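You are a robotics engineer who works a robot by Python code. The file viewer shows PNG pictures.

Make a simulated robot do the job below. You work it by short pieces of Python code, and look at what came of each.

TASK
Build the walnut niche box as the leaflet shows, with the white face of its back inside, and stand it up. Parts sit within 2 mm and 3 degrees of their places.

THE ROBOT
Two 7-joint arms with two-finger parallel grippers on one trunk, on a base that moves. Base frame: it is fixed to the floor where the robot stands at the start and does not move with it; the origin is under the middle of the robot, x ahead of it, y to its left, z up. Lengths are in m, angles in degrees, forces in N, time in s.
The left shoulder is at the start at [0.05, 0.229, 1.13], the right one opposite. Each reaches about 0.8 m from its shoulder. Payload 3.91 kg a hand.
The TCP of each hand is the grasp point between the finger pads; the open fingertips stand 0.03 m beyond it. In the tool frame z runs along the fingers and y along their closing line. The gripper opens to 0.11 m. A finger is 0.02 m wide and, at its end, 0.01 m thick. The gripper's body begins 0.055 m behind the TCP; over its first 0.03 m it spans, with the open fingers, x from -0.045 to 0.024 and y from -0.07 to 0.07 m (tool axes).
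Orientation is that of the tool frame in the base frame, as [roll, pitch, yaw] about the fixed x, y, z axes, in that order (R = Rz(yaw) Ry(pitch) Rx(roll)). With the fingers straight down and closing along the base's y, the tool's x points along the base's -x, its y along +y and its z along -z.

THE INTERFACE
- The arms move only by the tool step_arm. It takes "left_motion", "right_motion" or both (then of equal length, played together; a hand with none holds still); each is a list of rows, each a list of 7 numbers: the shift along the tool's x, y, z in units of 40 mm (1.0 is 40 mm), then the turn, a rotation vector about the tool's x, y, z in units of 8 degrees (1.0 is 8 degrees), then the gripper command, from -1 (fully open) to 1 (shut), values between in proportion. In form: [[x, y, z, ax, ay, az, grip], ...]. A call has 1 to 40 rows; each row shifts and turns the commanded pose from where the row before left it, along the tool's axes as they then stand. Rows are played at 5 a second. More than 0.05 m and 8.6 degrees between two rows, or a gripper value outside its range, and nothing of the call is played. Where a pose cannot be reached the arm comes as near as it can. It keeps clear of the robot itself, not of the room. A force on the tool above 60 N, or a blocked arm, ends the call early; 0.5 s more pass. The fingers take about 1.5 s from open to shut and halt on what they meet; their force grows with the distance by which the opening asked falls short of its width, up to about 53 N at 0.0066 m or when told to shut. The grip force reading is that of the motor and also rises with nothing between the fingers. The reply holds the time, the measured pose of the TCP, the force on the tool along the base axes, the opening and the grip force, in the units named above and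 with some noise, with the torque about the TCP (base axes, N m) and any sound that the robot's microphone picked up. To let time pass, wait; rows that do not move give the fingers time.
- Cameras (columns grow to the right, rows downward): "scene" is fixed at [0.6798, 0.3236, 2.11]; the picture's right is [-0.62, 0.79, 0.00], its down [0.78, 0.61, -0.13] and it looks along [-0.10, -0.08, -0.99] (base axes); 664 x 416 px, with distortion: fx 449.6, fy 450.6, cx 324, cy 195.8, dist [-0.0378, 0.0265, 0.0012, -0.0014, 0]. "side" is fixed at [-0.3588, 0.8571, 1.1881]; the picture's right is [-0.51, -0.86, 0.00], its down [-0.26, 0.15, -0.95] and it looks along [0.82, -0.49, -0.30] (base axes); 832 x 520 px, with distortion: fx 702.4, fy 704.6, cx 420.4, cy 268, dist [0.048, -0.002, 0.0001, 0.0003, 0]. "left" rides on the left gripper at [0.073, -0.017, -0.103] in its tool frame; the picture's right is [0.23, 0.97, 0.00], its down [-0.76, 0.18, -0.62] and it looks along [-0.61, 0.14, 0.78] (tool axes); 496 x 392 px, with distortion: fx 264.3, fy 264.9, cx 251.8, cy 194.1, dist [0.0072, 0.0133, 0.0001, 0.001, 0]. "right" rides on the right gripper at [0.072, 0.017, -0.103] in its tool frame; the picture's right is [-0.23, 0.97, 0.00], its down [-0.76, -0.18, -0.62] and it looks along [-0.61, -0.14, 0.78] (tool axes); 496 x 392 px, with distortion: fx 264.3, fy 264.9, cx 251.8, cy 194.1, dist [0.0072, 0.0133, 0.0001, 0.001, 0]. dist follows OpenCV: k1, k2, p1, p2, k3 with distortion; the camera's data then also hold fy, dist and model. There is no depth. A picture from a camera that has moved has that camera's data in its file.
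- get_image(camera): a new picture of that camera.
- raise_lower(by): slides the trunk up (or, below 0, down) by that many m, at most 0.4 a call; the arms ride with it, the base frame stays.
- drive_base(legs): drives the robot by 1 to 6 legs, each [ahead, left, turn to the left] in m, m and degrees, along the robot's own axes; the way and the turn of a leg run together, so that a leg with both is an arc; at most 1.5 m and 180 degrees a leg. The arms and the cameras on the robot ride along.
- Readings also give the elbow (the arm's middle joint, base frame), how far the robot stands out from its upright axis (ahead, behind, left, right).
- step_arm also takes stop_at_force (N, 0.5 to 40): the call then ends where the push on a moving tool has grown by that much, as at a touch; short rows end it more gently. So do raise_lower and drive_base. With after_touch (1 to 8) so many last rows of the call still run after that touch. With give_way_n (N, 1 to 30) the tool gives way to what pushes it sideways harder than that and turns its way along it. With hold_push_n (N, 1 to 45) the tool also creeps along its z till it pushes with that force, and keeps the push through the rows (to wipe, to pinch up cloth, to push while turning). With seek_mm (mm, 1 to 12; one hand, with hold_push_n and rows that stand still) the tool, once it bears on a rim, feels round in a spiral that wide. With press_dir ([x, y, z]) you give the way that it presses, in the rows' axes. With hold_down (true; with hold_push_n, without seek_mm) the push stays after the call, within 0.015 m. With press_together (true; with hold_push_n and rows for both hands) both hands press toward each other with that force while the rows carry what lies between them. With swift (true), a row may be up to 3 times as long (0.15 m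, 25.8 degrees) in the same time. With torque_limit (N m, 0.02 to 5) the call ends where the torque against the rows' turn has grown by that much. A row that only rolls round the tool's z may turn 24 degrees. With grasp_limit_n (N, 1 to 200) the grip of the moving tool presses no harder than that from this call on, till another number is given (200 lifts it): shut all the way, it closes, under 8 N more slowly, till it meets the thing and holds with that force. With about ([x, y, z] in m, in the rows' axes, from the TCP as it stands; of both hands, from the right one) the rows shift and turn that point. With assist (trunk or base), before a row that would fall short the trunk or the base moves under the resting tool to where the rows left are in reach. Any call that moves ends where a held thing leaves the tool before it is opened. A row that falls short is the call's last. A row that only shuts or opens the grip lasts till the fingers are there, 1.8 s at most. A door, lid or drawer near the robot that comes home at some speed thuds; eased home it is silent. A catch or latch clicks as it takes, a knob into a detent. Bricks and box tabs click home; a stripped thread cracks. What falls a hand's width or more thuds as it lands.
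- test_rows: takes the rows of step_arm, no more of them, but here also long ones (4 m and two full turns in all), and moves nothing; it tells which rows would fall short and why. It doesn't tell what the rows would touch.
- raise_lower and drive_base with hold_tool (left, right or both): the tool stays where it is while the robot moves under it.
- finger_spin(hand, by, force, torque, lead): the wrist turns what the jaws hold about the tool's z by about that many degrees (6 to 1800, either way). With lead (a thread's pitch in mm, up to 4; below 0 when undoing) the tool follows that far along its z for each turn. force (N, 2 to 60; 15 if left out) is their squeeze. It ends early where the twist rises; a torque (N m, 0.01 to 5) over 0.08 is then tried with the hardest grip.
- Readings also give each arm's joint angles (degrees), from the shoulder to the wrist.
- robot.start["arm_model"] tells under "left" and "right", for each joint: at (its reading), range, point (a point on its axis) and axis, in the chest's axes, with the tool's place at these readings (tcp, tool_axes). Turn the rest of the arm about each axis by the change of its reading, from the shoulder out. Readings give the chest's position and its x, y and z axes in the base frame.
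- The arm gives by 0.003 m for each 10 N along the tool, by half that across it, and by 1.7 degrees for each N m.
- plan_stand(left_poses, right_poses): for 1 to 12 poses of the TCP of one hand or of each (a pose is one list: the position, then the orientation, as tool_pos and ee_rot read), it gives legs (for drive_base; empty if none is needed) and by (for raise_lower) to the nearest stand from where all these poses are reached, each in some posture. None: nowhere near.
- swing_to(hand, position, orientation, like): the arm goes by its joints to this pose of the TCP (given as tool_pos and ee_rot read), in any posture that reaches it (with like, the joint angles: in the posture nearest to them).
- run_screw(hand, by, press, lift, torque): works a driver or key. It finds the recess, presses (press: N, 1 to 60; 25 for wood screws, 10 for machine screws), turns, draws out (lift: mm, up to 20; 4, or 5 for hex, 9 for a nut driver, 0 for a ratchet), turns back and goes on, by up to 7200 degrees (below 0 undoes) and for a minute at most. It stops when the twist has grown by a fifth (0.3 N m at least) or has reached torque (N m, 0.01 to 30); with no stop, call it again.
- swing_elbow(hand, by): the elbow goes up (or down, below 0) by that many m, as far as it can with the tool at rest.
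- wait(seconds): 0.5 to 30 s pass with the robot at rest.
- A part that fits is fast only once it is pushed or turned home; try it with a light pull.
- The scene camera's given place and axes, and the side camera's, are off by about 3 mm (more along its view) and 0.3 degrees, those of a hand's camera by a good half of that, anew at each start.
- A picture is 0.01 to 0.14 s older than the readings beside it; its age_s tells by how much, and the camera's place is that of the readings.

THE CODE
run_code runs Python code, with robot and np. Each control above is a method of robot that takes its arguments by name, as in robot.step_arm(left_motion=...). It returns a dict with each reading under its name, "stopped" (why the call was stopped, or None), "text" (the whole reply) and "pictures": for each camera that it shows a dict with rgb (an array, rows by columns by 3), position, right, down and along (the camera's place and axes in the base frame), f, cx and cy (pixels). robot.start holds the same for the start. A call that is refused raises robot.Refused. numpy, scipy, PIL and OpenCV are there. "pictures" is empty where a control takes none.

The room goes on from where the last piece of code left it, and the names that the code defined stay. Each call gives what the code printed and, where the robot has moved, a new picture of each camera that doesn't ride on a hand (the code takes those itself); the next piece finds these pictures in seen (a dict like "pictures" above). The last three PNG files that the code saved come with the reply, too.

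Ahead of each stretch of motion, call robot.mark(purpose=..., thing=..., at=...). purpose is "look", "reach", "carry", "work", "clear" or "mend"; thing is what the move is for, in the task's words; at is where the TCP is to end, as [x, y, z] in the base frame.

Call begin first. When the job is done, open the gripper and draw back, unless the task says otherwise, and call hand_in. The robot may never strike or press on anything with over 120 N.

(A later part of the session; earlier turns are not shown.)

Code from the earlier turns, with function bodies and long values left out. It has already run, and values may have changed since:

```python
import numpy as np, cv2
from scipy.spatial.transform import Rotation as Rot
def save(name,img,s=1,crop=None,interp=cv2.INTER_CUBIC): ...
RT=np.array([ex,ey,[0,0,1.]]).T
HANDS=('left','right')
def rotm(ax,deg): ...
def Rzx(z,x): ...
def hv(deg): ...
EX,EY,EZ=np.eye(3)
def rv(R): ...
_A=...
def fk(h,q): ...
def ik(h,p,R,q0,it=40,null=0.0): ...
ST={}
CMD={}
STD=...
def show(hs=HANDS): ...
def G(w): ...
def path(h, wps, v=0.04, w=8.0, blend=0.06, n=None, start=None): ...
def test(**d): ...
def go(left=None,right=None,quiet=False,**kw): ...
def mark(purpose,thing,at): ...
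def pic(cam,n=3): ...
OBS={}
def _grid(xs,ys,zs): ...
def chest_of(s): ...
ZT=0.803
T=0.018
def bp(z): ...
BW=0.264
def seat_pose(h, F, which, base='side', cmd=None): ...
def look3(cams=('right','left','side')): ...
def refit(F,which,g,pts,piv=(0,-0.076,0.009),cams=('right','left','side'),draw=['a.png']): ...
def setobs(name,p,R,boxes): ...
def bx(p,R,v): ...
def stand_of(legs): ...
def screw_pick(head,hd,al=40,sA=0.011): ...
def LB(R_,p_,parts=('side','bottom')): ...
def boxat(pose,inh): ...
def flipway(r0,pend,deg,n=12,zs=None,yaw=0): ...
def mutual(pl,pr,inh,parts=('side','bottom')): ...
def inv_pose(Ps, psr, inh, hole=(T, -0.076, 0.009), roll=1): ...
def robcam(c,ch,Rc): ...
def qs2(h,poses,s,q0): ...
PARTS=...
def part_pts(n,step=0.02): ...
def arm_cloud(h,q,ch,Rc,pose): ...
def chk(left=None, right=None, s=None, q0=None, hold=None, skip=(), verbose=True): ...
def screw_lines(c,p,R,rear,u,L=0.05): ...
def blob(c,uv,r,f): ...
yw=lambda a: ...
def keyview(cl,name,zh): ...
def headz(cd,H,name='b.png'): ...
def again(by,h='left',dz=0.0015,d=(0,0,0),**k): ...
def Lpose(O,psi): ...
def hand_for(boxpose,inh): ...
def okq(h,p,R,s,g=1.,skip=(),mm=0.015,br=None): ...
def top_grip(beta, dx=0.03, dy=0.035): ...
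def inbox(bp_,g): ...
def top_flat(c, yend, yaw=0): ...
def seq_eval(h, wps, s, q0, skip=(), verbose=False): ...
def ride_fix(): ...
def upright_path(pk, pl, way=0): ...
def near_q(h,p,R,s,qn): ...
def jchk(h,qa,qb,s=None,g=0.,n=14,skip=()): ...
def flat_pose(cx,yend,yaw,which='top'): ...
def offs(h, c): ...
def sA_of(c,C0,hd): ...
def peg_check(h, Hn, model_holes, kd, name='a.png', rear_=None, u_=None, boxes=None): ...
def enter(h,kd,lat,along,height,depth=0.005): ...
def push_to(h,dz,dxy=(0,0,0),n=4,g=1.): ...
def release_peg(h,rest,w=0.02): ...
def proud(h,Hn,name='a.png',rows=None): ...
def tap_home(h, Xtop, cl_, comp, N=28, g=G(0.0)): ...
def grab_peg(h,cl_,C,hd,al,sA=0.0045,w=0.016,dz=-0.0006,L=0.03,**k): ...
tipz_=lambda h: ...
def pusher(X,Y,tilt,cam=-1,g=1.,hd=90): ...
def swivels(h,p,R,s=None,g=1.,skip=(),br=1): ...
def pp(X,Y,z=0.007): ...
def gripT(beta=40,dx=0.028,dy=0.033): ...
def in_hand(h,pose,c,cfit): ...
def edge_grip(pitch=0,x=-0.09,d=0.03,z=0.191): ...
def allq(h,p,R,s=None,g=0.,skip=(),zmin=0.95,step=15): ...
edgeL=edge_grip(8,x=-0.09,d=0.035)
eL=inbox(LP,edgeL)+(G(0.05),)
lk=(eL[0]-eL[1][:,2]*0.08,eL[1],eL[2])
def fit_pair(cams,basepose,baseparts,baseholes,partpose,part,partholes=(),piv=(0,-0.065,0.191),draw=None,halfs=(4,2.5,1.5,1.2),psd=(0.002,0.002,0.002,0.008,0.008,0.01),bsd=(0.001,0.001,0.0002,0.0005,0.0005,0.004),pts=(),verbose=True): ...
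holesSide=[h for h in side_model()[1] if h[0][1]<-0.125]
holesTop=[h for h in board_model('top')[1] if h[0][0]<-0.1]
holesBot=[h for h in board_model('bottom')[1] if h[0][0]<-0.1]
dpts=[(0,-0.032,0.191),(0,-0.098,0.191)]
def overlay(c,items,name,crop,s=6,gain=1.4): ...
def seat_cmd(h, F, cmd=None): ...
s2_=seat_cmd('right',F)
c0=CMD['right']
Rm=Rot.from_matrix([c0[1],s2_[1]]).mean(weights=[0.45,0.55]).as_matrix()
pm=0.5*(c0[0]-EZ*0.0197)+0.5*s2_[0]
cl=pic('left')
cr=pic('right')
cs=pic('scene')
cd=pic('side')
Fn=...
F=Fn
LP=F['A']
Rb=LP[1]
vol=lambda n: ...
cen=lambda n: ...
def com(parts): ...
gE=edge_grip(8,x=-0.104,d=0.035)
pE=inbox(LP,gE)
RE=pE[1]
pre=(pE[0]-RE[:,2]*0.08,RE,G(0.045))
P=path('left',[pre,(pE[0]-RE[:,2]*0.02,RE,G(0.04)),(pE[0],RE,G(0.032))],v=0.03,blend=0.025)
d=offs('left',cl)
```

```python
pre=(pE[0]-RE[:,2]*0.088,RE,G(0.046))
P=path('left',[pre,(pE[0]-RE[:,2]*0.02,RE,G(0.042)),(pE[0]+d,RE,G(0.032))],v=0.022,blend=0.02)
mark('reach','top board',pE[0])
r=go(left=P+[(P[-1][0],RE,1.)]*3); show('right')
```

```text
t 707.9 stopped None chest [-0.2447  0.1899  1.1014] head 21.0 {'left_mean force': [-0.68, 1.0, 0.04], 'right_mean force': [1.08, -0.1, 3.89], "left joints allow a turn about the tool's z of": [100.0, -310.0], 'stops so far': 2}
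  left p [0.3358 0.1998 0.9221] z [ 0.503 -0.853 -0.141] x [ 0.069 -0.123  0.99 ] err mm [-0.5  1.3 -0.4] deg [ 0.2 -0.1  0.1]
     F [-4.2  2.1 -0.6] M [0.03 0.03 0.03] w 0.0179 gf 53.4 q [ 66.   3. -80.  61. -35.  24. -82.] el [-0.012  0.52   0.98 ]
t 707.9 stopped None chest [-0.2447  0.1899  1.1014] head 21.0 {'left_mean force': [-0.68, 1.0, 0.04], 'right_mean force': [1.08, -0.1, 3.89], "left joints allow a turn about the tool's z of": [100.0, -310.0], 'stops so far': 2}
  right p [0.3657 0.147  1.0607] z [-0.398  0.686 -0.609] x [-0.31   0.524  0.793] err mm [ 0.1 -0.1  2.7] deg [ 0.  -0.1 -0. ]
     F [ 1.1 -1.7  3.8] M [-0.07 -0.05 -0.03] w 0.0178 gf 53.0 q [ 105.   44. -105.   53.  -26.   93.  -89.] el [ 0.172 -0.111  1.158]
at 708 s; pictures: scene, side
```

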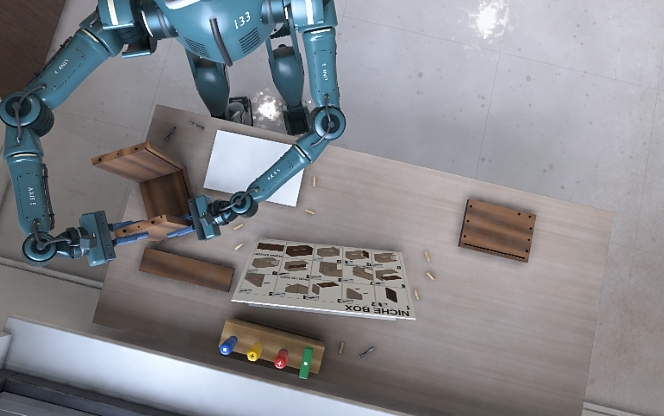

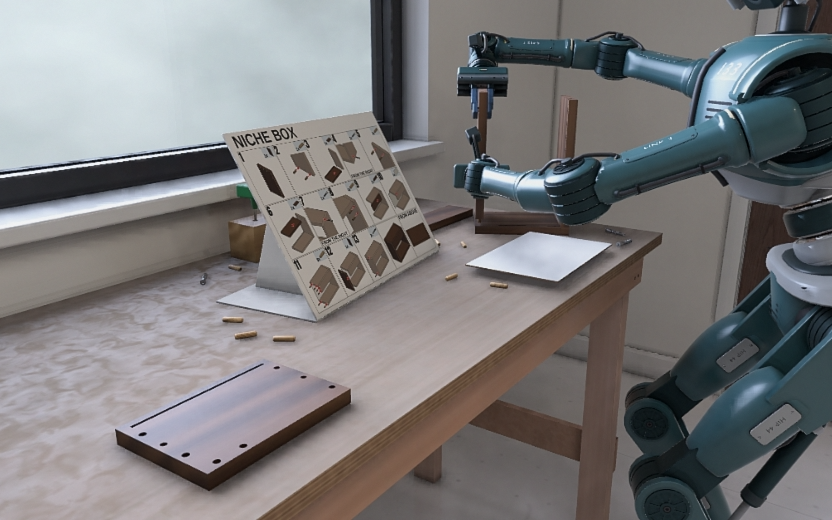

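```python
def press2(dl,dr,n=4,xl=(0,0,0),xr=(0,0,0)):
    D={}
    for h,dz,dx in (('left',dl,xl),('right',dr,xr)):
        c0=CMD[h]; P=[(c0[0]+f_*(np.array(dx)-EZ*dz),c0[1],c0[2]) for f_ in np.linspace(0,1,n+1)[1:]]; D[h]=P+[P[-1]]*2
    r=go(**D,quiet=True)
    for h in HANDS:
        Fm=np.array(r.get(h+'_mean force',r[h+'_force']))@RT
        print(h,'F',Fm.round(1),'p',ST[h]['p'],'err',((ST[h]['p']-CMD[h][0])*1e3).round(1),'rot',rv(ST[h]['R']@CMD[h][1].T).round(1),'M',ST[h]['M'].round(2),'w',ST[h]['w'])
    print(r['stopped'],{k:v for k,v in r.items() if k not in STD and 'mean' not in k and 'allow' not in k}); return r
pL0=ST['left']['p'].copy(); pR0=ST['right']['p'].copy(); cL0=CMD['left']; cR0=CMD['right']
mark('work','top board',pL0-EZ*0.0143)
r=press2(0.016,0.014,n=5,xl=(-0.0005,0.0003,0))
```

```text
left F [-0.   2.1 13.5] p [0.3361 0.1999 0.9156] err [0.3 1.1 9.1] rot [ 0.2 -0.3  0.1] M [ 0.27  0.24 -0.04] w 0.0179
right F [ 2.4  0.3 17.3] p [0.3648 0.1478 1.0562] err [-0.7  0.7 12.2] rot [-0.  -0.2  0.2] M [-0.41  0.04 -0.01] w 0.0178
None {'stops so far': 2}
at 709 s; pictures: scene, side
```

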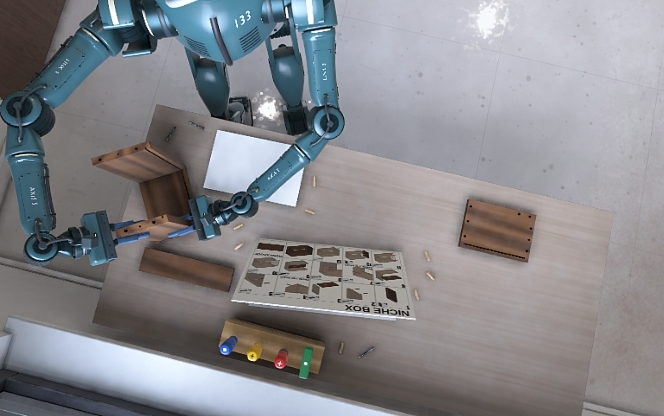

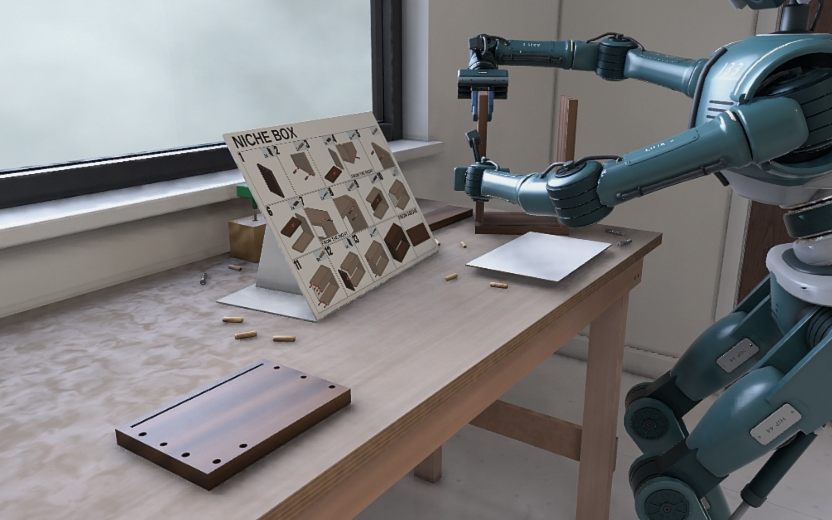

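```python
r=press2(0.021,0.019,n=6,xl=(0,0.0005,0),xr=(0.001,0,0))
print((pL0-ST['left']['p'])*1e3,(pR0-ST['right']['p'])*1e3)
cl=pic('left'); cd=pic('side',5); save('a.png',cl['rgb']*1.3,s=2.5); save('b.png',cd['rgb']*1.5,s=10,crop=(455,190,590,250))
```

```text
left F [ 3.2  2.7 34.8] p [0.3353 0.1998 0.9081] err [-0.5  0.5 22.6] rot [-0.  -0.6 -0.1] M [ 0.56  0.51 -0.11] w 0.0179
right F [ 4.3  0.2 36.2] p [0.3648 0.148  1.0476] err [-1.7  1.  22.6] rot [-0.  -0.4  0.2] M [-0.8   0.25  0.13] w 0.0178
None {'stops so far': 2}
[ 0.5377 -0.0288 14.    ] [ 0.8363 -1.0491 13.1   ]
at 711 s; pictures: scene, side, a.png, b.png
```

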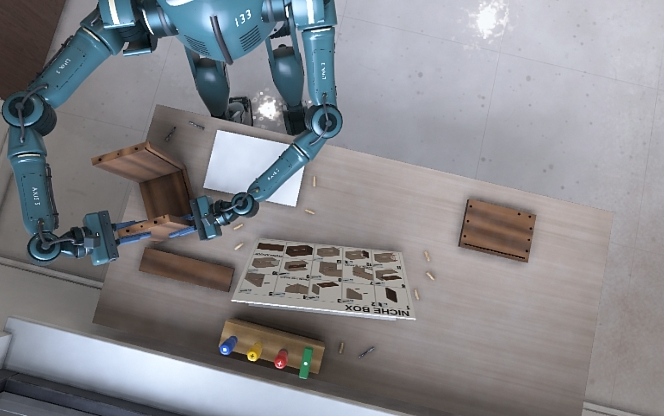

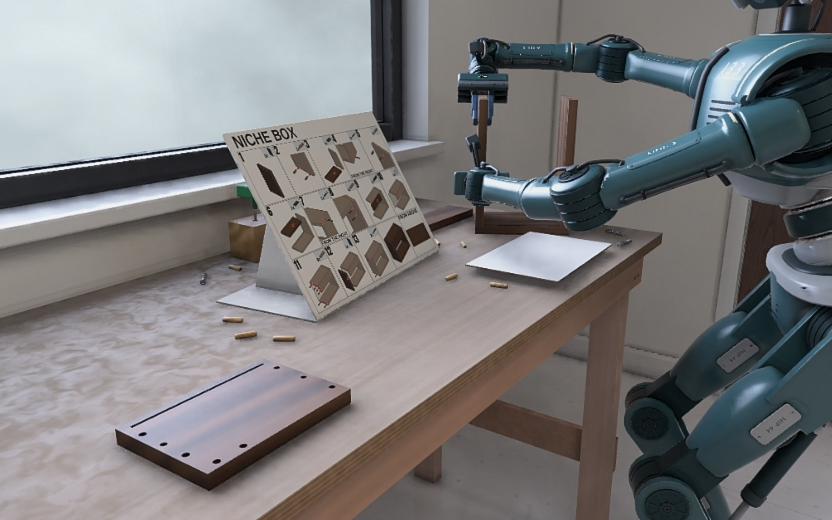

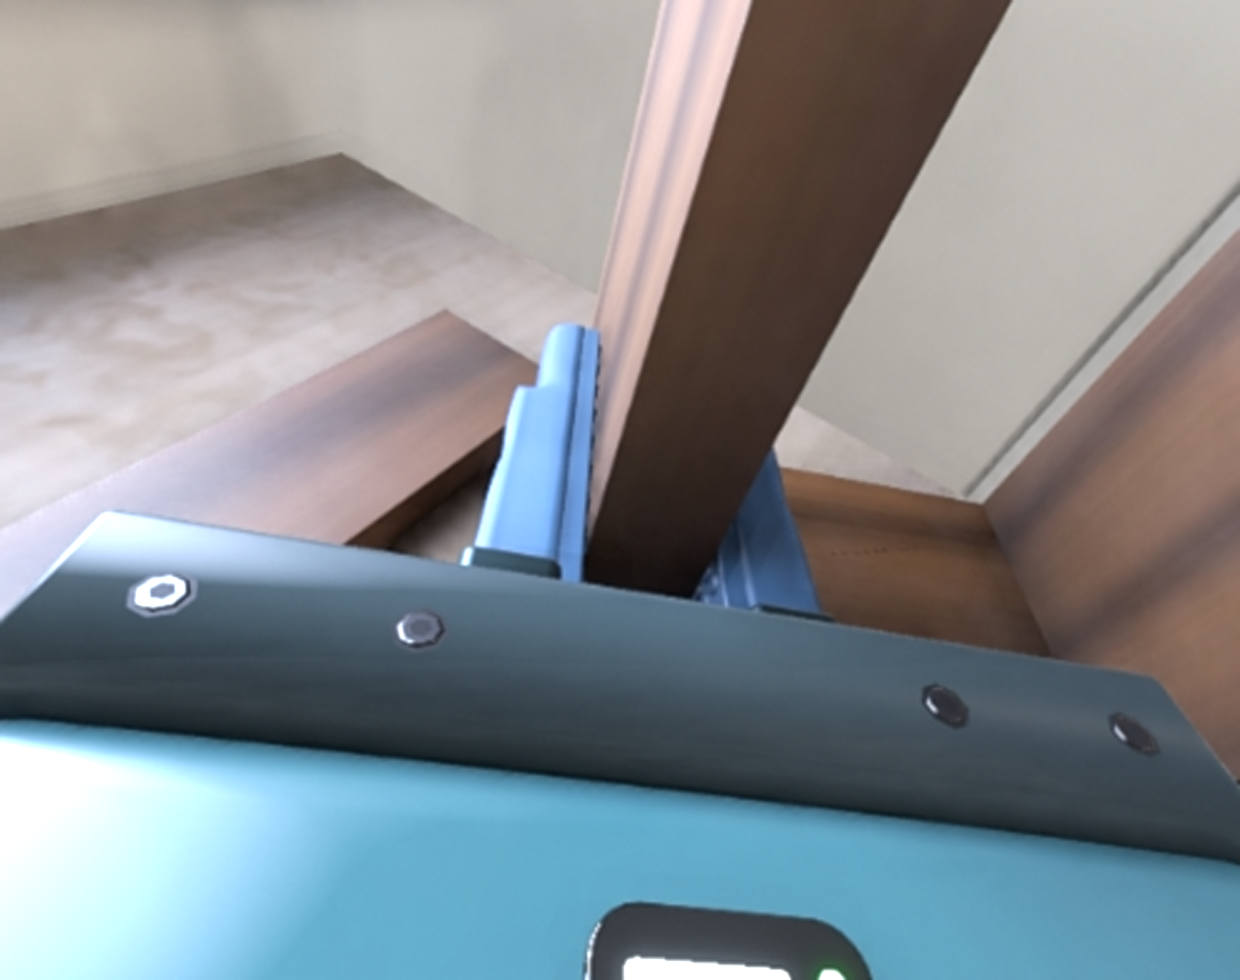

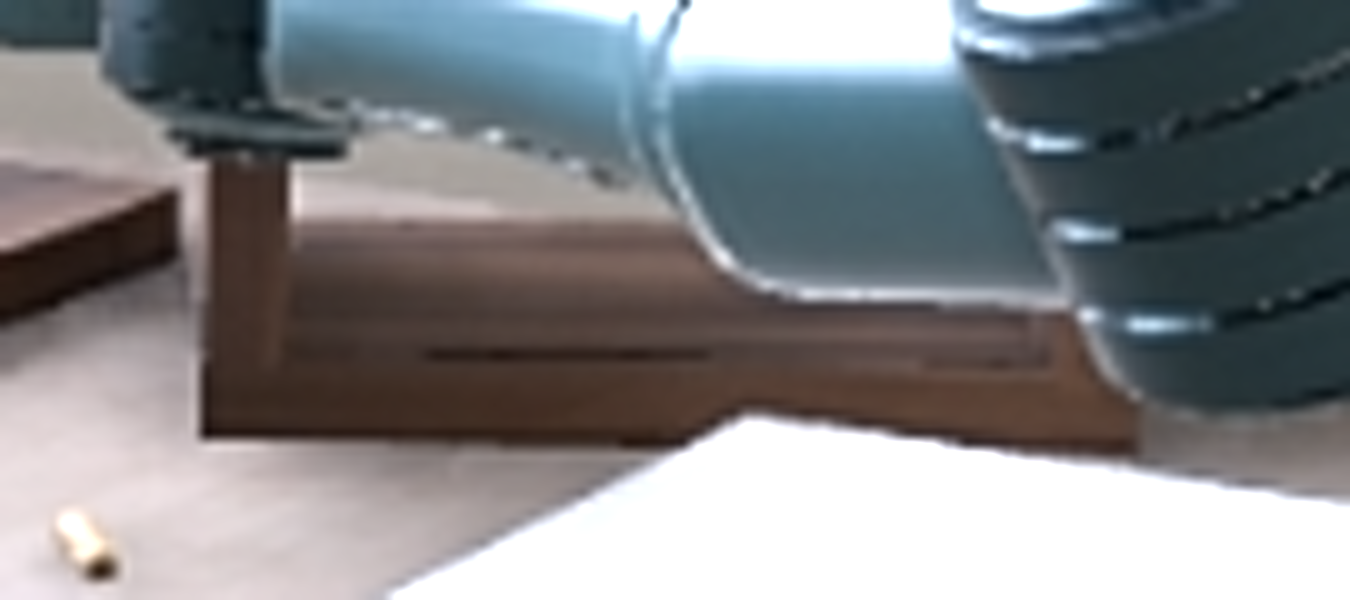

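```python
cr=pic('right'); cs=pic('scene')
Fn,cc=fit_pair([cl,cr,cd,cs],F['A'],['side','bottom'],holesSide+holesBot,(F['A'][0]+EZ*0.0005,F['A'][1]),'top',holesTop,halfs=(4,3,2,1.5,1.2),pts=dpts,draw=[None,'a.png','c.png',None],psd=(0.001,0.001,0.003,0.004,0.004,0.004))
```

```text
A moved [-0.1 -0.6 -0.1] [-0.01  0.01  0.03] sd [0.4 0.5 0.2] [0.03 0.03 0.1 ]
B moved [ 0.9 -0.6 -0.7] [ 0.13 -0.53  0.09] sd [0.4 0.5 0.4] [0.09 0.05 0.05]
 relative sd [0.27 0.54 0.37]
 cams [('left', [-0.6, 0.5, 0.1]), ('right', [0.2, 0.3, 0.8]), ('side', [-0.5, 0.3, -0.3]), ('scene', [0.2, -0.3, 1.4])]
 fits [('left', 'A', 18, 0.2), ('left', 'B', 43, 0.1), ('right', 'A', 17, 0.5), ('right', 'B', 45, 0.9), ('side', 'A', 15, 0.6), ('side', 'B', 5, 0.2), ('scene', 'A', 30, 0.5), ('scene', 'B', 16, 0.4)]
offsets in the box frame, mm [[0.1, -0.5, 0.8], [-0.0, -0.5, 0.9]] turn [-0.06 -0.54 -0.15]
at 711 s; pictures: a.png, c.png
```

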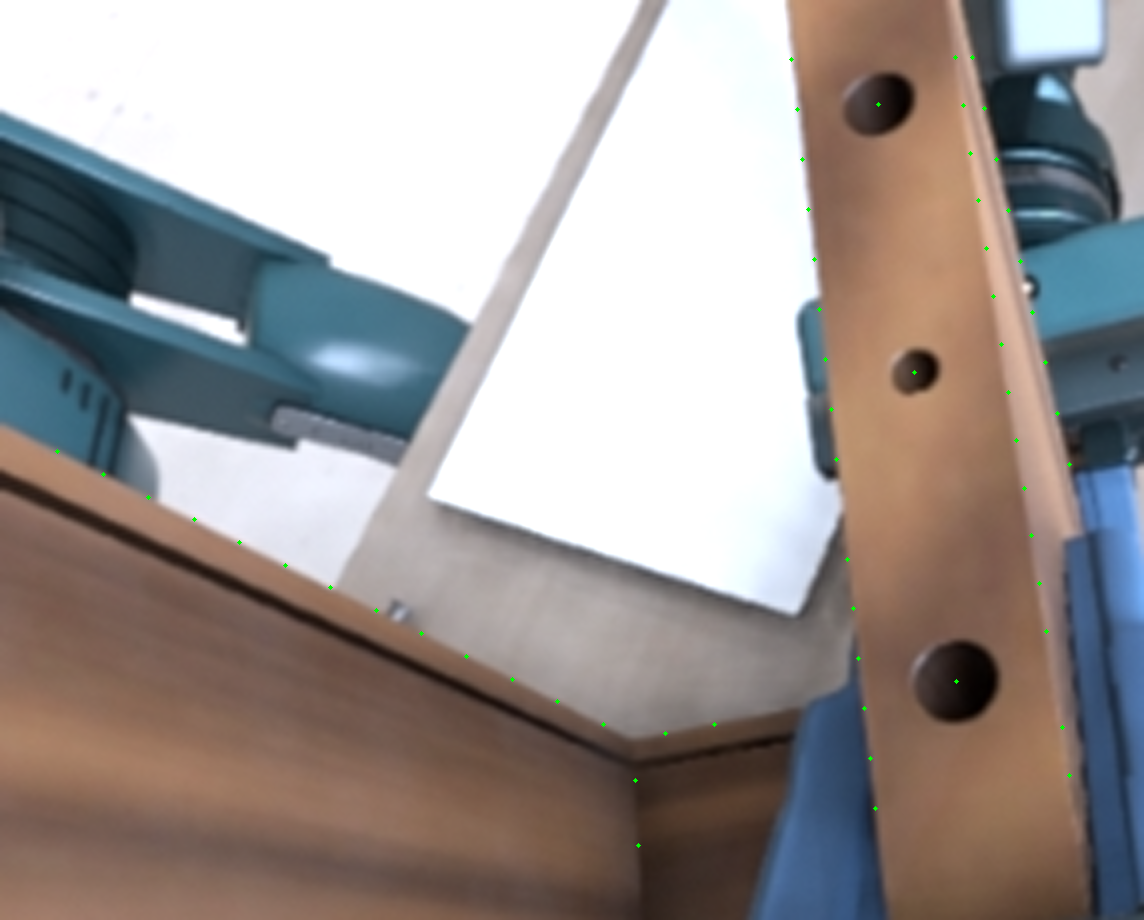

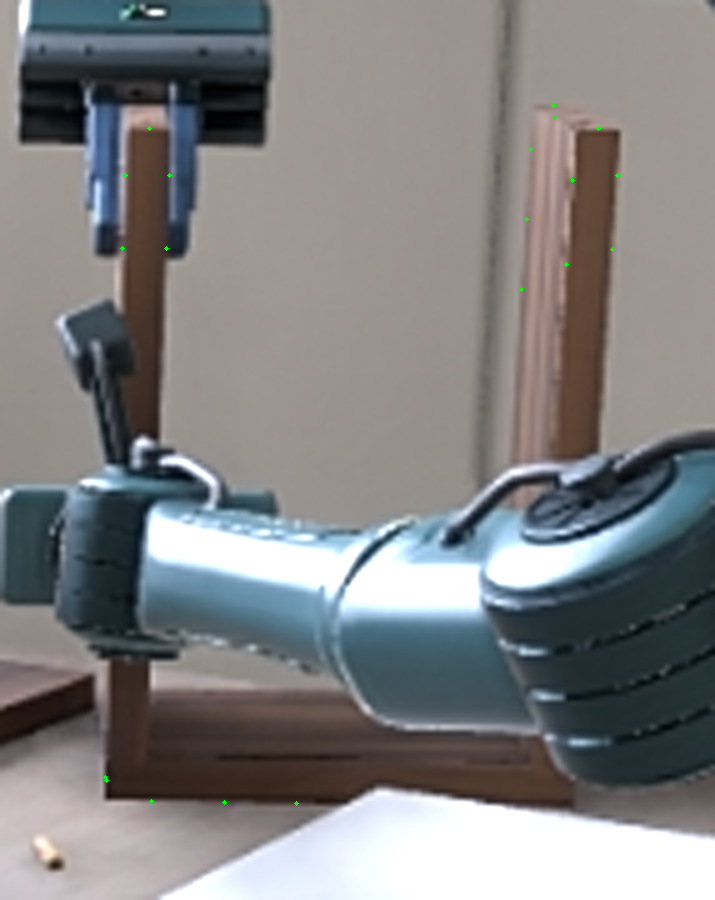

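```python
LP=Fn['A']; F=Fn
print(ST['raw']['trunk travel left (down, up)'], _A['left']['rg'].T, _A['right']['rg'].T)
for k in ('TOPB',): OBS.pop(k,None)
UP=('side','bottom','top')
UPTS=np.vstack([_grid(*[[a,b] for a,b in zip(*PARTS[n])]) for n in UP])
def tilt_box(B,phi):
    # tip the box toward its front about its lowest front edge
    p,R=B; xe=T if R[2,0]<0 else -BW; e=p+R@[xe,-0.14,0]; f=-R[:,1]; Q=rotm(np.cross(EZ,f),phi); return e+Q@(p-e),Q@R
def cone(B0,B1,inh,phi,rd,clr=0.035,bulge=(0,0,0),nA=8,nB=22,phi1=None,phim=None):
    phi1=phi1 or phi; phim=phim or (phi+phi1)/2
    sm=lambda t:t*t*(3-2*t)
    A=[tilt_box(B0,phi*t) for t in np.linspace(0,1,nA+1)[1:]]; C=[tilt_box(B1,phi1*t) for t in np.linspace(1,0,nA+1)]
    ps0=np.degrees(np.arctan2(-B0[1][1,1],-B0[1][0,1])); ps1=np.degrees(np.arctan2(-B1[1][1,1],-B1[1][0,1])); dps=(ps1-ps0+180)%360-180
    pa=hand_for(A[-1],inh)[0]; pc=hand_for(C[0],inh)[0]; M=[]; need=[]; ts=np.linspace(0,1,nB+1)[1:-1]
    for t in ts:
        ph=phi+(phi1-phi)*t+(phim-(phi+phi1)/2)*np.sin(np.pi*t); s=np.clip((t-0.06)/0.88,0,1); s=0.6*s+0.4*sm(s)
        Rb=rotm(EZ,dps*s)@rotm(np.cross(EZ,-B0[1][:,1]),ph)@B0[1]@rotm(EY,-rd*180*s); Rh=Rb@inh[1].T
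        p=pa+(pc-pa)*s+np.array(bulge)*np.sin(np.pi*s); b=boxat((p,Rh),inh); need.append(ZT+clr*min(1,8*t,8*(1-t))-(UPTS@b[1].T+b[0])[:,2].min()); M.append((p,Rh))
    need=np.r_[0,need,0]
    # upper concave envelope
    from scipy.spatial import ConvexHull
    tt=np.r_[0,ts,1]; pts=np.c_[np.r_[tt,0,1],np.r_[need,-1,-1]]; v=sorted(i for i in ConvexHull(pts).vertices if i<len(tt)); env=np.interp(ts,tt[v],need[v])
    return [hand_for(b,inh)+(1.,) for b in A],[(p+EZ*e,R,1.) for (p,R),e in zip(M,env)],[hand_for(b,inh)+(1.,) for b in C]
def Uinv(H,psi):
    Rb_=np.array([EZ,-hv(psi),np.cross(EZ,-hv(psi))]).T; return np.array([H[0],H[1],ZT+BW+T])-Rb_@np.array([T,-0.065,0.191]),Rb_
gU=edge_grip(8,x=-0.09,d=0.035); inU=(-gU[1].T@gU[0],gU[1].T)
print(hand_for(LP,inU)[0],ST['left']['p'])
tuckR=(np.array([0.20,-0.30,1.10]),Rzx(hv(60)*np.cos(0.3)-EZ*np.sin(0.3),EZ),G(0.045)); qt=near_q('right',tuckR[0],tuckR[1],None,ST['right']['q']); print(qt.round(0))
for rd in (1,-1):
  for phi in (50,62,75):
    A_,M_,C_=cone(LP,Uinv((0.17,0.115),-45),inU,phi,rd)
    print('rd',rd,'phi',phi,'zmax %.3f'%max(p[0][2] for p in M_))
    q=chk(left=A_+M_+C_,right=[tuckR],q0={'right':qt},hold=('left',inU,UP),skip=('L','L1'))
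```

```text
[-0.321, 0.182] [[ -66.  -23. -147.    2. -164. -115. -172.]
 [ 170.  147.  147.  144.  164.  115.  172.]] [[ -66.  -23. -147.    2. -164. -115. -172.]
 [ 170.  147.  147.  144.  164.  115.  172.]]
[0.3364 0.1983 0.9079] [0.3353 0.1998 0.9081]
[103. 119. -82.  74. -29.  91. -73.]
rd 1 phi 50 zmax 1.082
  left n 38 err 0.9186 margin 2 jump 21 j2max -0 q [ 163.  -21.  -86.    4.  -87.  103. -170.] el [-0.17  0.33  1.37]
  right n 38 err 0.0000 margin 24 jump 1 j2max 119 q [102. 119. -82.  74. -29.  91. -73.] el [-0.14 -0.31  1.08]
   {'l-arm': (0.043, ('wrist', 'leaflet', 5)), 'l-hand': (0.043, ('hand', 'back', 37)), 'l-finger': (0.096, ('finger', 'rail', 0)), 'r-arm': (0.259, ('upper', 'table', 0)), 'r-hand': (0.428, ('hand', 'table', 37)), 'r-finger': (0.381, ('finger', 'table', 37)), 'l-r': (0.174, ('hand', 'upper', 35)), 'load-table': (-0.0, ('side', 'table', 5)), 'load-obs': (0.009, ('side', 'rail', 7)), 'load-trunk': (0.189, ('bottom', 19)), 'load-l': (0.049, ('top', 'wrist', 3)), 'load-r': (0.142, ('bottom', 'finger', 11))}
rd 1 phi 62 zmax 1.049
  left n 38 err 0.9153 margin 2 jump 27 j2max -1 q [ 163.  -21.  -86.    4.  -87.  103. -170.] el [-0.17  0.33  1.37]
  right n 38 err 0.0000 margin 24 jump 1 j2max 119 q [102. 119. -82.  74. -29.  91. -73.] el [-0.14 -0.31  1.08]
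   {'l-arm': (0.043, ('wrist', 'leaflet', 4)), 'l-hand': (0.043, ('hand', 'back', 37)), 'l-finger': (0.095, ('finger', 'rail', 7)), 'r-arm': (0.259, ('upper', 'table', 0)), 'r-hand': (0.428, ('hand', 'table', 37)), 'r-finger': (0.381, ('finger', 'table', 37)), 'l-r': (0.174, ('hand', 'upper', 35)), 'load-table': (-0.0, ('side', 'table', 4)), 'load-obs': (0.008, ('side', 'rail', 7)), 'load-trunk': (0.199, ('side', 37)), 'load-l': (0.049, ('top', 'wrist', 2)), 'load-r': (0.137, ('bottom', 'finger', 11))}
rd 1 phi 75 zmax 1.004
  left n 38 err 0.9242 margin 2 jump 45 j2max -2 q [ 165.  -21.  -86.    4.  -87.  104. -170.] el [-0.17  0.33  1.37]
  right n 38 err 0.0000 margin 24 jump 1 j2max 119 q [102. 119. -82.  74. -29.  91. -73.] el [-0.14 -0.31  1.08]
   {'l-arm': (0.043, ('wrist', 'leaflet', 3)), 'l-hand': (0.043, ('hand', 'back', 37)), 'l-finger': (0.088, ('finger', 'rail', 7)), 'r-arm': (0.259, ('upper', 'table', 0)), 'r-hand': (0.428, ('hand', 'table', 37)), 'r-finger': (0.381, ('finger', 'table', 37)), 'l-r': (0.174, ('hand', 'upper', 36)), 'load-table': (-0.0, ('side', 'table', 3)), 'load-obs': (0.004, ('bottom', 'rail', 29)), 'load-trunk': (0.199, ('side', 37)), 'load-l': (0.049, ('top', 'wrist', 2)), 'load-r': (0.128, ('bottom', 'finger', 12))}
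rd -1 phi 50 zmax 1.013
  left n 38 err 0.5639 margin 2 jump 21 j2max -0 q [ 84. -21. -83.   4.   8. 113.  77.] el [0.02 0.4  1.08]
  right n 38 err 0.0000 margin 24 jump 1 j2max 119 q [102. 119. -82.  74. -29.  91. -73.] el [-0.14 -0.31  1.08]
   {'l-arm': (0.015, ('fore', 'foot', 34)), 'l-hand': (0.043, ('hand', 'back', 37)), 'l-finger': (0.096, ('finger', 'rail', 0)), 'r-arm': (0.259, ('upper', 'table', 0)), 'r-hand': (0.428, ('hand', 'table', 37)), 'r-finger': (0.381, ('finger', 'table', 37)), 'l-r': (0.174, ('hand', 'upper', 35)), 'load-table': (-0.0, ('side', 'table', 5)), 'load-obs': (0.009, ('side', 'rail', 7)), 'load-trunk': (0.199, ('side', 37)), 'load-l': (0.017, ('bottom', 'wrist', 32)), 'load-r': (0.156, ('side', 'finger', 16))}
rd -1 phi 62 zmax 0.994
  left n 38 err 0.5564 margin 2 jump 23 j2max -1 q [ 84. -21. -83.   4.   8. 113.  77.] el [0.02 0.4  1.08]
  right n 38 err 0.0000 margin 24 jump 1 j2max 119 q [102. 119. -82.  74. -29.  91. -73.] el [-0.14 -0.31  1.08]
   {'l-arm': (0.014, ('wrist', 'foot', 35)), 'l-hand': (0.043, ('hand', 'back', 37)), 'l-finger': (0.095, ('finger', 'rail', 7)), 'r-arm': (0.259, ('upper', 'table', 0)), 'r-hand': (0.428, ('hand', 'table', 37)), 'r-finger': (0.381, ('finger', 'table', 37)), 'l-r': (0.174, ('hand', 'upper', 35)), 'load-table': (-0.0, ('side', 'table', 4)), 'load-obs': (0.008, ('side', 'rail', 7)), 'load-trunk': (0.199, ('side', 37)), 'load-l': (0.019, ('bottom', 'wrist', 33)), 'load-r': (0.148, ('side', 'finger', 16))}
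rd -1 phi 75 zmax 0.973
  left n 38 err 0.5528 margin 2 jump 29 j2max -2 q [ 84. -21. -83.   4.   8. 113.  77.] el [0.02 0.4  1.08]
  right n 38 err 0.0000 margin 24 jump 1 j2max 119 q [102. 119. -82.  74. -29.  91. -73.] el [-0.14 -0.31  1.08]
   {'l-arm': (0.015, ('wrist', 'foot', 35)), 'l-hand': (0.043, ('hand', 'back', 37)), 'l-finger': (0.088, ('finger', 'rail', 7)), 'r-arm': (0.259, ('upper', 'table', 0)), 'r-hand': (0.428, ('hand', 'table', 37)), 'r-finger': (0.381, ('finger', 'table', 37)), 'l-r': (0.174, ('hand', 'upper', 36)), 'load-table': (-0.0, ('side', 'table', 3)), 'load-obs': (0.004, ('bottom', 'rail', 29)), 'load-trunk': (0.199, ('side', 37)), 'load-l': (0.019, ('bottom', 'wrist', 34)), 'load-r': (0.14, ('side', 'finger', 16))}
at 711 s; pictures: none, as the robot has not moved
```

```python
def cone(B0,B1,inh,phi,rd,clr=0.035,bulge=(0,0,0),nA=8,nB=22,phi1=None,phim=None,sA=(0,0,0),sC=(0,0,0)):
    phi1=phi1 or phi; phim=phim or (phi+phi1)/2
    sm=lambda t:t*t*(3-2*t); sh=lambda b,d:(b[0]+np.asarray(d),b[1])
    A=[sh(tilt_box(B0,phi*t),np.array(sA)*t**1.3) for t in np.linspace(0,1,nA+1)[1:]]; C=[sh(tilt_box(B1,phi1*t),np.array(sC)*t**1.3) for t in np.linspace(1,0,nA+1)]
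    ps0=np.degrees(np.arctan2(-B0[1][1,1],-B0[1][0,1])); ps1=np.degrees(np.arctan2(-B1[1][1,1],-B1[1][0,1])); dps=(ps1-ps0+180)%360-180
    pa=hand_for(A[-1],inh)[0]; pc=hand_for(C[0],inh)[0]; M=[]; need=[]; ts=np.linspace(0,1,nB+1)[1:-1]
    for t in ts:
        ph=phi+(phi1-phi)*t+(phim-(phi+phi1)/2)*np.sin(np.pi*t); s=np.clip((t-0.06)/0.88,0,1); s=0.6*s+0.4*sm(s)
        Rb=rotm(EZ,dps*s)@rotm(np.cross(EZ,-B0[1][:,1]),ph)@B0[1]@rotm(EY,-rd*180*s); Rh=Rb@inh[1].T
        p=pa+(pc-pa)*s+np.array(bulge)*np.sin(np.pi*s); b=boxat((p,Rh),inh); need.append(ZT+clr*min(1,8*t,8*(1-t))-(UPTS@b[1].T+b[0])[:,2].min()); M.append((p,Rh))
    need=np.r_[0,need,0]
    from scipy.spatial import ConvexHull
    tt=np.r_[0,ts,1]; pts=np.c_[np.r_[tt,0,1],np.r_[need,-1,-1]]; v=sorted(i for i in ConvexHull(pts).vertices if i<len(tt)); env=np.interp(ts,tt[v],need[v])
    return [hand_for(b,inh)+(1.,) for b in A],[(p+EZ*e,R,1.) for (p,R),e in zip(M,env)],[hand_for(b,inh)+(1.,) for b in C]
W=fk('left',ST['left']['q'])[2]; print(np.linalg.norm(W[3]-W[1]),np.linalg.norm(W[5]-W[3]),np.linalg.norm(fk('left',ST['left']['q'])[0]-W[5]), W[1])
for phi in (45,55):
  for sA in ((-0.07,0.06,0),(-0.10,0.05,0)):
    A_,M_,C_=cone(LP,Uinv((0.17,0.115),-45),inU,phi,-1,sA=sA)
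    print('phi',phi,sA,'zmax %.3f'%max(p[0][2] for p in M_),A_[-1][0],C_[0][0],C_[-1][0])
    q=chk(left=A_+M_+C_,right=[tuckR],q0={'right':qt},hold=('left',inU,UP),skip=('L','L1'))
sK=(-0.229,0.575,-68)
for zc in (1.105,1.17,1.23):
    s=sK+(zc,); print(zc, swivels('left',*hand_for(LP,inU),s=s,skip=('L','L1')))
```

```text
0.3106977611986295 0.3006805438985025 0.19000005541201817 [0.05  0.229 0.   ]
phi 45 (-0.07, 0.06, 0) zmax 1.019 [0.3205 0.1661 0.9506] [0.2575 0.0275 0.9975] [0.1488 0.1362 0.9743]
  left n 38 err 0.1797 margin 2 jump 85 j2max 13 q [ 56.  13. -91. 113. -40. -33.  93.] el [-0.06  0.56  0.93]
  right n 38 err 0.0000 margin 24 jump 1 j2max 119 q [102. 119. -82.  74. -29.  91. -73.] el [-0.14 -0.31  1.08]
   {'l-arm': (0.079, ('fore', 'back', 37)), 'l-hand': (0.043, ('hand', 'back', 37)), 'l-finger': (0.098, ('finger', 'rail', 0)), 'r-arm': (0.259, ('upper', 'table', 0)), 'r-hand': (0.428, ('hand', 'table', 37)), 'r-finger': (0.381, ('finger', 'table', 37)), 'l-r': (0.174, ('hand', 'upper', 35)), 'load-table': (-0.0, ('side', 'table', 6)), 'load-obs': (0.02, ('side', 'rail', 0)), 'load-trunk': (0.185, ('side', 9)), 'load-l': (0.049, ('top', 'wrist', 37)), 'load-r': (0.166, ('side', 'finger', 16))}
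phi 45 (-0.1, 0.05, 0) zmax 1.019 [0.2905 0.1561 0.9506] [0.2575 0.0275 0.9975] [0.1488 0.1362 0.9743]
  left n 38 err 0.1797 margin 2 jump 85 j2max 13 q [ 56.  13. -91. 113. -40. -33.  93.] el [-0.06  0.56  0.93]
  right n 38 err 0.0000 margin 24 jump 1 j2max 119 q [102. 119. -82.  74. -29.  91. -73.] el [-0.14 -0.31  1.08]
   {'l-arm': (0.079, ('fore', 'back', 37)), 'l-hand': (0.043, ('hand', 'back', 37)), 'l-finger': (0.099, ('finger', 'rail', 0)), 'r-arm': (0.259, ('upper', 'table', 0)), 'r-hand': (0.428, ('hand', 'table', 37)), 'r-finger': (0.381, ('finger', 'table', 37)), 'l-r': (0.174, ('hand', 'upper', 35)), 'load-table': (-0.0, ('side', 'table', 6)), 'load-obs': (0.013, ('side', 's2', 7)), 'load-trunk': (0.157, ('side', 7)), 'load-l': (0.049, ('top', 'wrist', 37)), 'load-r': (0.154, ('side', 'finger', 16))}
phi 55 (-0.07, 0.06, 0) zmax 1.006 [0.3337 0.1436 0.948 ] [0.2812 0.0038 0.9861] [0.1488 0.1362 0.9743]
  left n 38 err 0.2617 margin 2 jump 104 j2max 13 q [ 56.  13. -90. 113. -39. -32.  92.] el [-0.06  0.56  0.93]
  right n 38 err 0.0000 margin 24 jump 1 j2max 119 q [102. 119. -82.  74. -29.  91. -73.] el [-0.14 -0.31  1.08]
   {'l-arm': (0.078, ('upper', 'table', 37)), 'l-hand': (0.043, ('hand', 'back', 37)), 'l-finger': (0.099, ('finger', 'rail', 0)), 'r-arm': (0.259, ('upper', 'table', 0)), 'r-hand': (0.428, ('hand', 'table', 37)), 'r-finger': (0.381, ('finger', 'table', 37)), 'l-r': (0.174, ('hand', 'upper', 35)), 'load-table': (-0.0, ('side', 'table', 5)), 'load-obs': (0.019, ('side', 'rail', 0)), 'load-trunk': (0.197, ('side', 7)), 'load-l': (0.049, ('top', 'wrist', 37)), 'load-r': (0.165, ('side', 'finger', 16))}
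phi 55 (-0.1, 0.05, 0) zmax 1.006 [0.3037 0.1336 0.948 ] [0.2812 0.0038 0.9861] [0.1488 0.1362 0.9743]
  left n 38 err 0.2617 margin 2 jump 104 j2max 13 q [ 56.  13. -90. 113. -39. -32.  92.] el [-0.06  0.56  0.93]
  right n 38 err 0.0000 margin 24 jump 1 j2max 119 q [102. 119. -82.  74. -29.  91. -73.] el [-0.14 -0.31  1.08]
   {'l-arm': (0.078, ('upper', 'table', 37)), 'l-hand': (0.043, ('hand', 'back', 37)), 'l-finger': (0.1, ('finger', 'rail', 0)), 'r-arm': (0.259, ('upper', 'table', 0)), 'r-hand': (0.428, ('hand', 'table', 37)), 'r-finger': (0.381, ('finger', 'table', 37)), 'l-r': (0.174, ('hand', 'upper', 35)), 'load-table': (-0.0, ('side', 'table', 5)), 'load-obs': (0.014, ('side', 's2', 7)), 'load-trunk': (0.169, ('side', 7)), 'load-l': (0.049, ('top', 'wrist', 37)), 'load-r': (0.152, ('side', 'finger', 16))}
1.105 [([39.0, 70.0, -62.0, 109.0, 155.0, 45.0, 103.0], 9, np.float64(1.02), (0.024, 'u:leaflet')), ([68.0, 72.0, -97.0, 109.0, 153.0, 49.0, 115.0], 11, np.float64(1.06), (0.031, 'f:foot')), ([95.0, 68.0, -129.0, 109.0, 153.0, 54.0, 126.0], 11, np.float64(1.1), (0.039, 'f:foot'))]
1.17 [([33.0, 65.0, -63.0, 100.0, 142.0, 44.0, 112.0], 22, np.float64(1.05), (0.035, 'f:foot')), ([54.0, 67.0, -90.0, 100.0, 143.0, 50.0, 122.0], 21, np.float64(1.09), (0.038, 'f:foot')), ([75.0, 65.0, -117.0, 100.0, 144.0, 55.0, 131.0], 20, np.float64(1.12), (0.046, 'f:foot')), ([91.0, 59.0, -139.0, 100.0, 147.0, 61.0, 140.0], 8, np.float64(1.16), (0.055, 'f:foot'))]
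1.23 [([45.0, 61.0, -87.0, 91.0, 133.0, 50.0, 129.0], 31, np.float64(1.11), (0.047, 'f:foot')), ([62.0, 59.0, -110.0, 91.0, 137.0, 56.0, 137.0], 27, np.float64(1.14), (0.054, 'f:foot')), ([76.0, 55.0, -130.0, 91.0, 141.0, 62.0, 145.0], 17, np.float64(1.17), (0.059, 'f:foot'))]
at 711 s; pictures: none, as the robot has not moved
```

```python
def qtrace(h,P,s=None,q0=None,ev=3):
    ch,Rc=chest_of(s); q=ST[h]['q'] if q0 is None else q0
    for i,(p,R,g) in enumerate(P):
        q,e=ik(h,Rc.T@(p-ch),Rc.T@R,q,null=0.1)
        if i%ev==0 or i==len(P)-1: print('   ',i,p.round(3),'pitch %.0f'%np.degrees(np.arcsin(-R[2,2])),q.round(0),'%.3f'%e,(Rc@fk(h,q)[2][3]+ch).round(2))
B1=Uinv((0.17,0.115),-45)
for phi,sA,sC in ((45,(-0.09,0.065,0.006),(-0.05,0.10,0.006)),):
    A_,M_,C_=cone(LP,B1,inU,phi,-1,sA=sA,sC=sC,phi1=50,phim=55,bulge=(-0.015,0.01,0))
    q=chk(left=A_+M_+C_,right=[tuckR],q0={'right':qt},hold=('left',inU,UP),skip=('L','L1'))
    qtrace('left',A_+M_+C_)
```

```text
left n 38 err 0.0041 margin 2 jump 20 j2max 11 q [  69.   11. -102.  113.  -44.  -41.  108.] el [-0.03  0.56  0.99]
  right n 38 err 0.0000 margin 24 jump 1 j2max 119 q [102. 119. -82.  74. -29.  91. -73.] el [-0.14 -0.31  1.08]
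   {'l-arm': (0.08, ('wrist', 'back', 37)), 'l-hand': (0.043, ('hand', 'back', 37)), 'l-finger': (0.099, ('finger', 'rail', 0)), 'r-arm': (0.259, ('upper', 'table', 0)), 'r-hand': (0.428, ('hand', 'table', 37)), 'r-finger': (0.381, ('finger', 'table', 37)), 'l-r': (0.176, ('hand', 'upper', 35)), 'load-table': (0.0, ('side', 'table', 0)), 'load-obs': (0.018, ('top', 'back', 26)), 'load-trunk': (0.162, ('side', 10)), 'load-l': (0.049, ('top', 'wrist', 37)), 'load-r': (0.165, ('side', 'upper', 13))}
    0 [0.336 0.193 0.918] pitch 14 [ 71.   2. -86.  59. -37.  23. -74.] 0.000 [-0.01  0.52  1.  ]
    3 [0.325 0.182 0.942] pitch 30 [  92.   -2. -106.   64.  -41.   23.  -46.] 0.000 [0.01 0.51 1.11]
    6 [0.307 0.173 0.955] pitch 47 [ 102.   -8. -112.   61.  -48.   36.  -28.] 0.000 [0.02 0.47 1.16]
    9 [0.298 0.171 0.976] pitch 56 [ 103.  -10. -105.   58.  -58.   50.  -16.] 0.000 [0.02 0.46 1.16]
    12 [0.281 0.167 0.987] pitch 58 [ 103.  -10. -101.   59.  -61.   56.   11.] 0.000 [0.02 0.46 1.16]
    15 [0.262 0.162 0.992] pitch 57 [103.  -8. -99.  65. -62.  55.  45.] 0.000 [0.01 0.47 1.17]
    18 [0.245 0.153 0.997] pitch 54 [ 105.   -5. -101.   72.  -62.   49.   85.] 0.000 [0.01 0.49 1.18]
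    21 [0.233 0.141 1.003] pitch 50 [ 110.   -4. -105.   80.  -65.   38.  128.] 0.000 [0.   0.49 1.2 ]
    24 [0.225 0.128 1.007] pitch 47 [ 130.  -13. -125.   86.  -34.   16.  149.] 0.000 [-0.03  0.43  1.28]
    27 [0.22  0.117 1.008] pitch 44 [ 140.  -20. -132.   90.    3.    6.  149.] 0.000 [-0.06  0.38  1.31]
    30 [0.212 0.115 1.004] pitch 36 [ 135.  -16. -128.   96.   19.   -8.  130.] 0.000 [-0.05  0.41  1.3 ]
    33 [0.187 0.118 1.005] pitch 17 [ 108.   -0. -112.  109.    4.  -35.  112.] 0.000 [-0.    0.51  1.19]
    36 [0.159 0.129 0.985] pitch -2 [  79.    9. -104.  113.  -30.  -43.  107.] 0.000 [-0.01  0.56  1.04]
    37 [0.149 0.136 0.974] pitch -8 [  69.   11. -102.  113.  -44.  -41.  108.] 0.000 [-0.03  0.56  0.99]
at 711 s; pictures: none, as the robot has not moved
```

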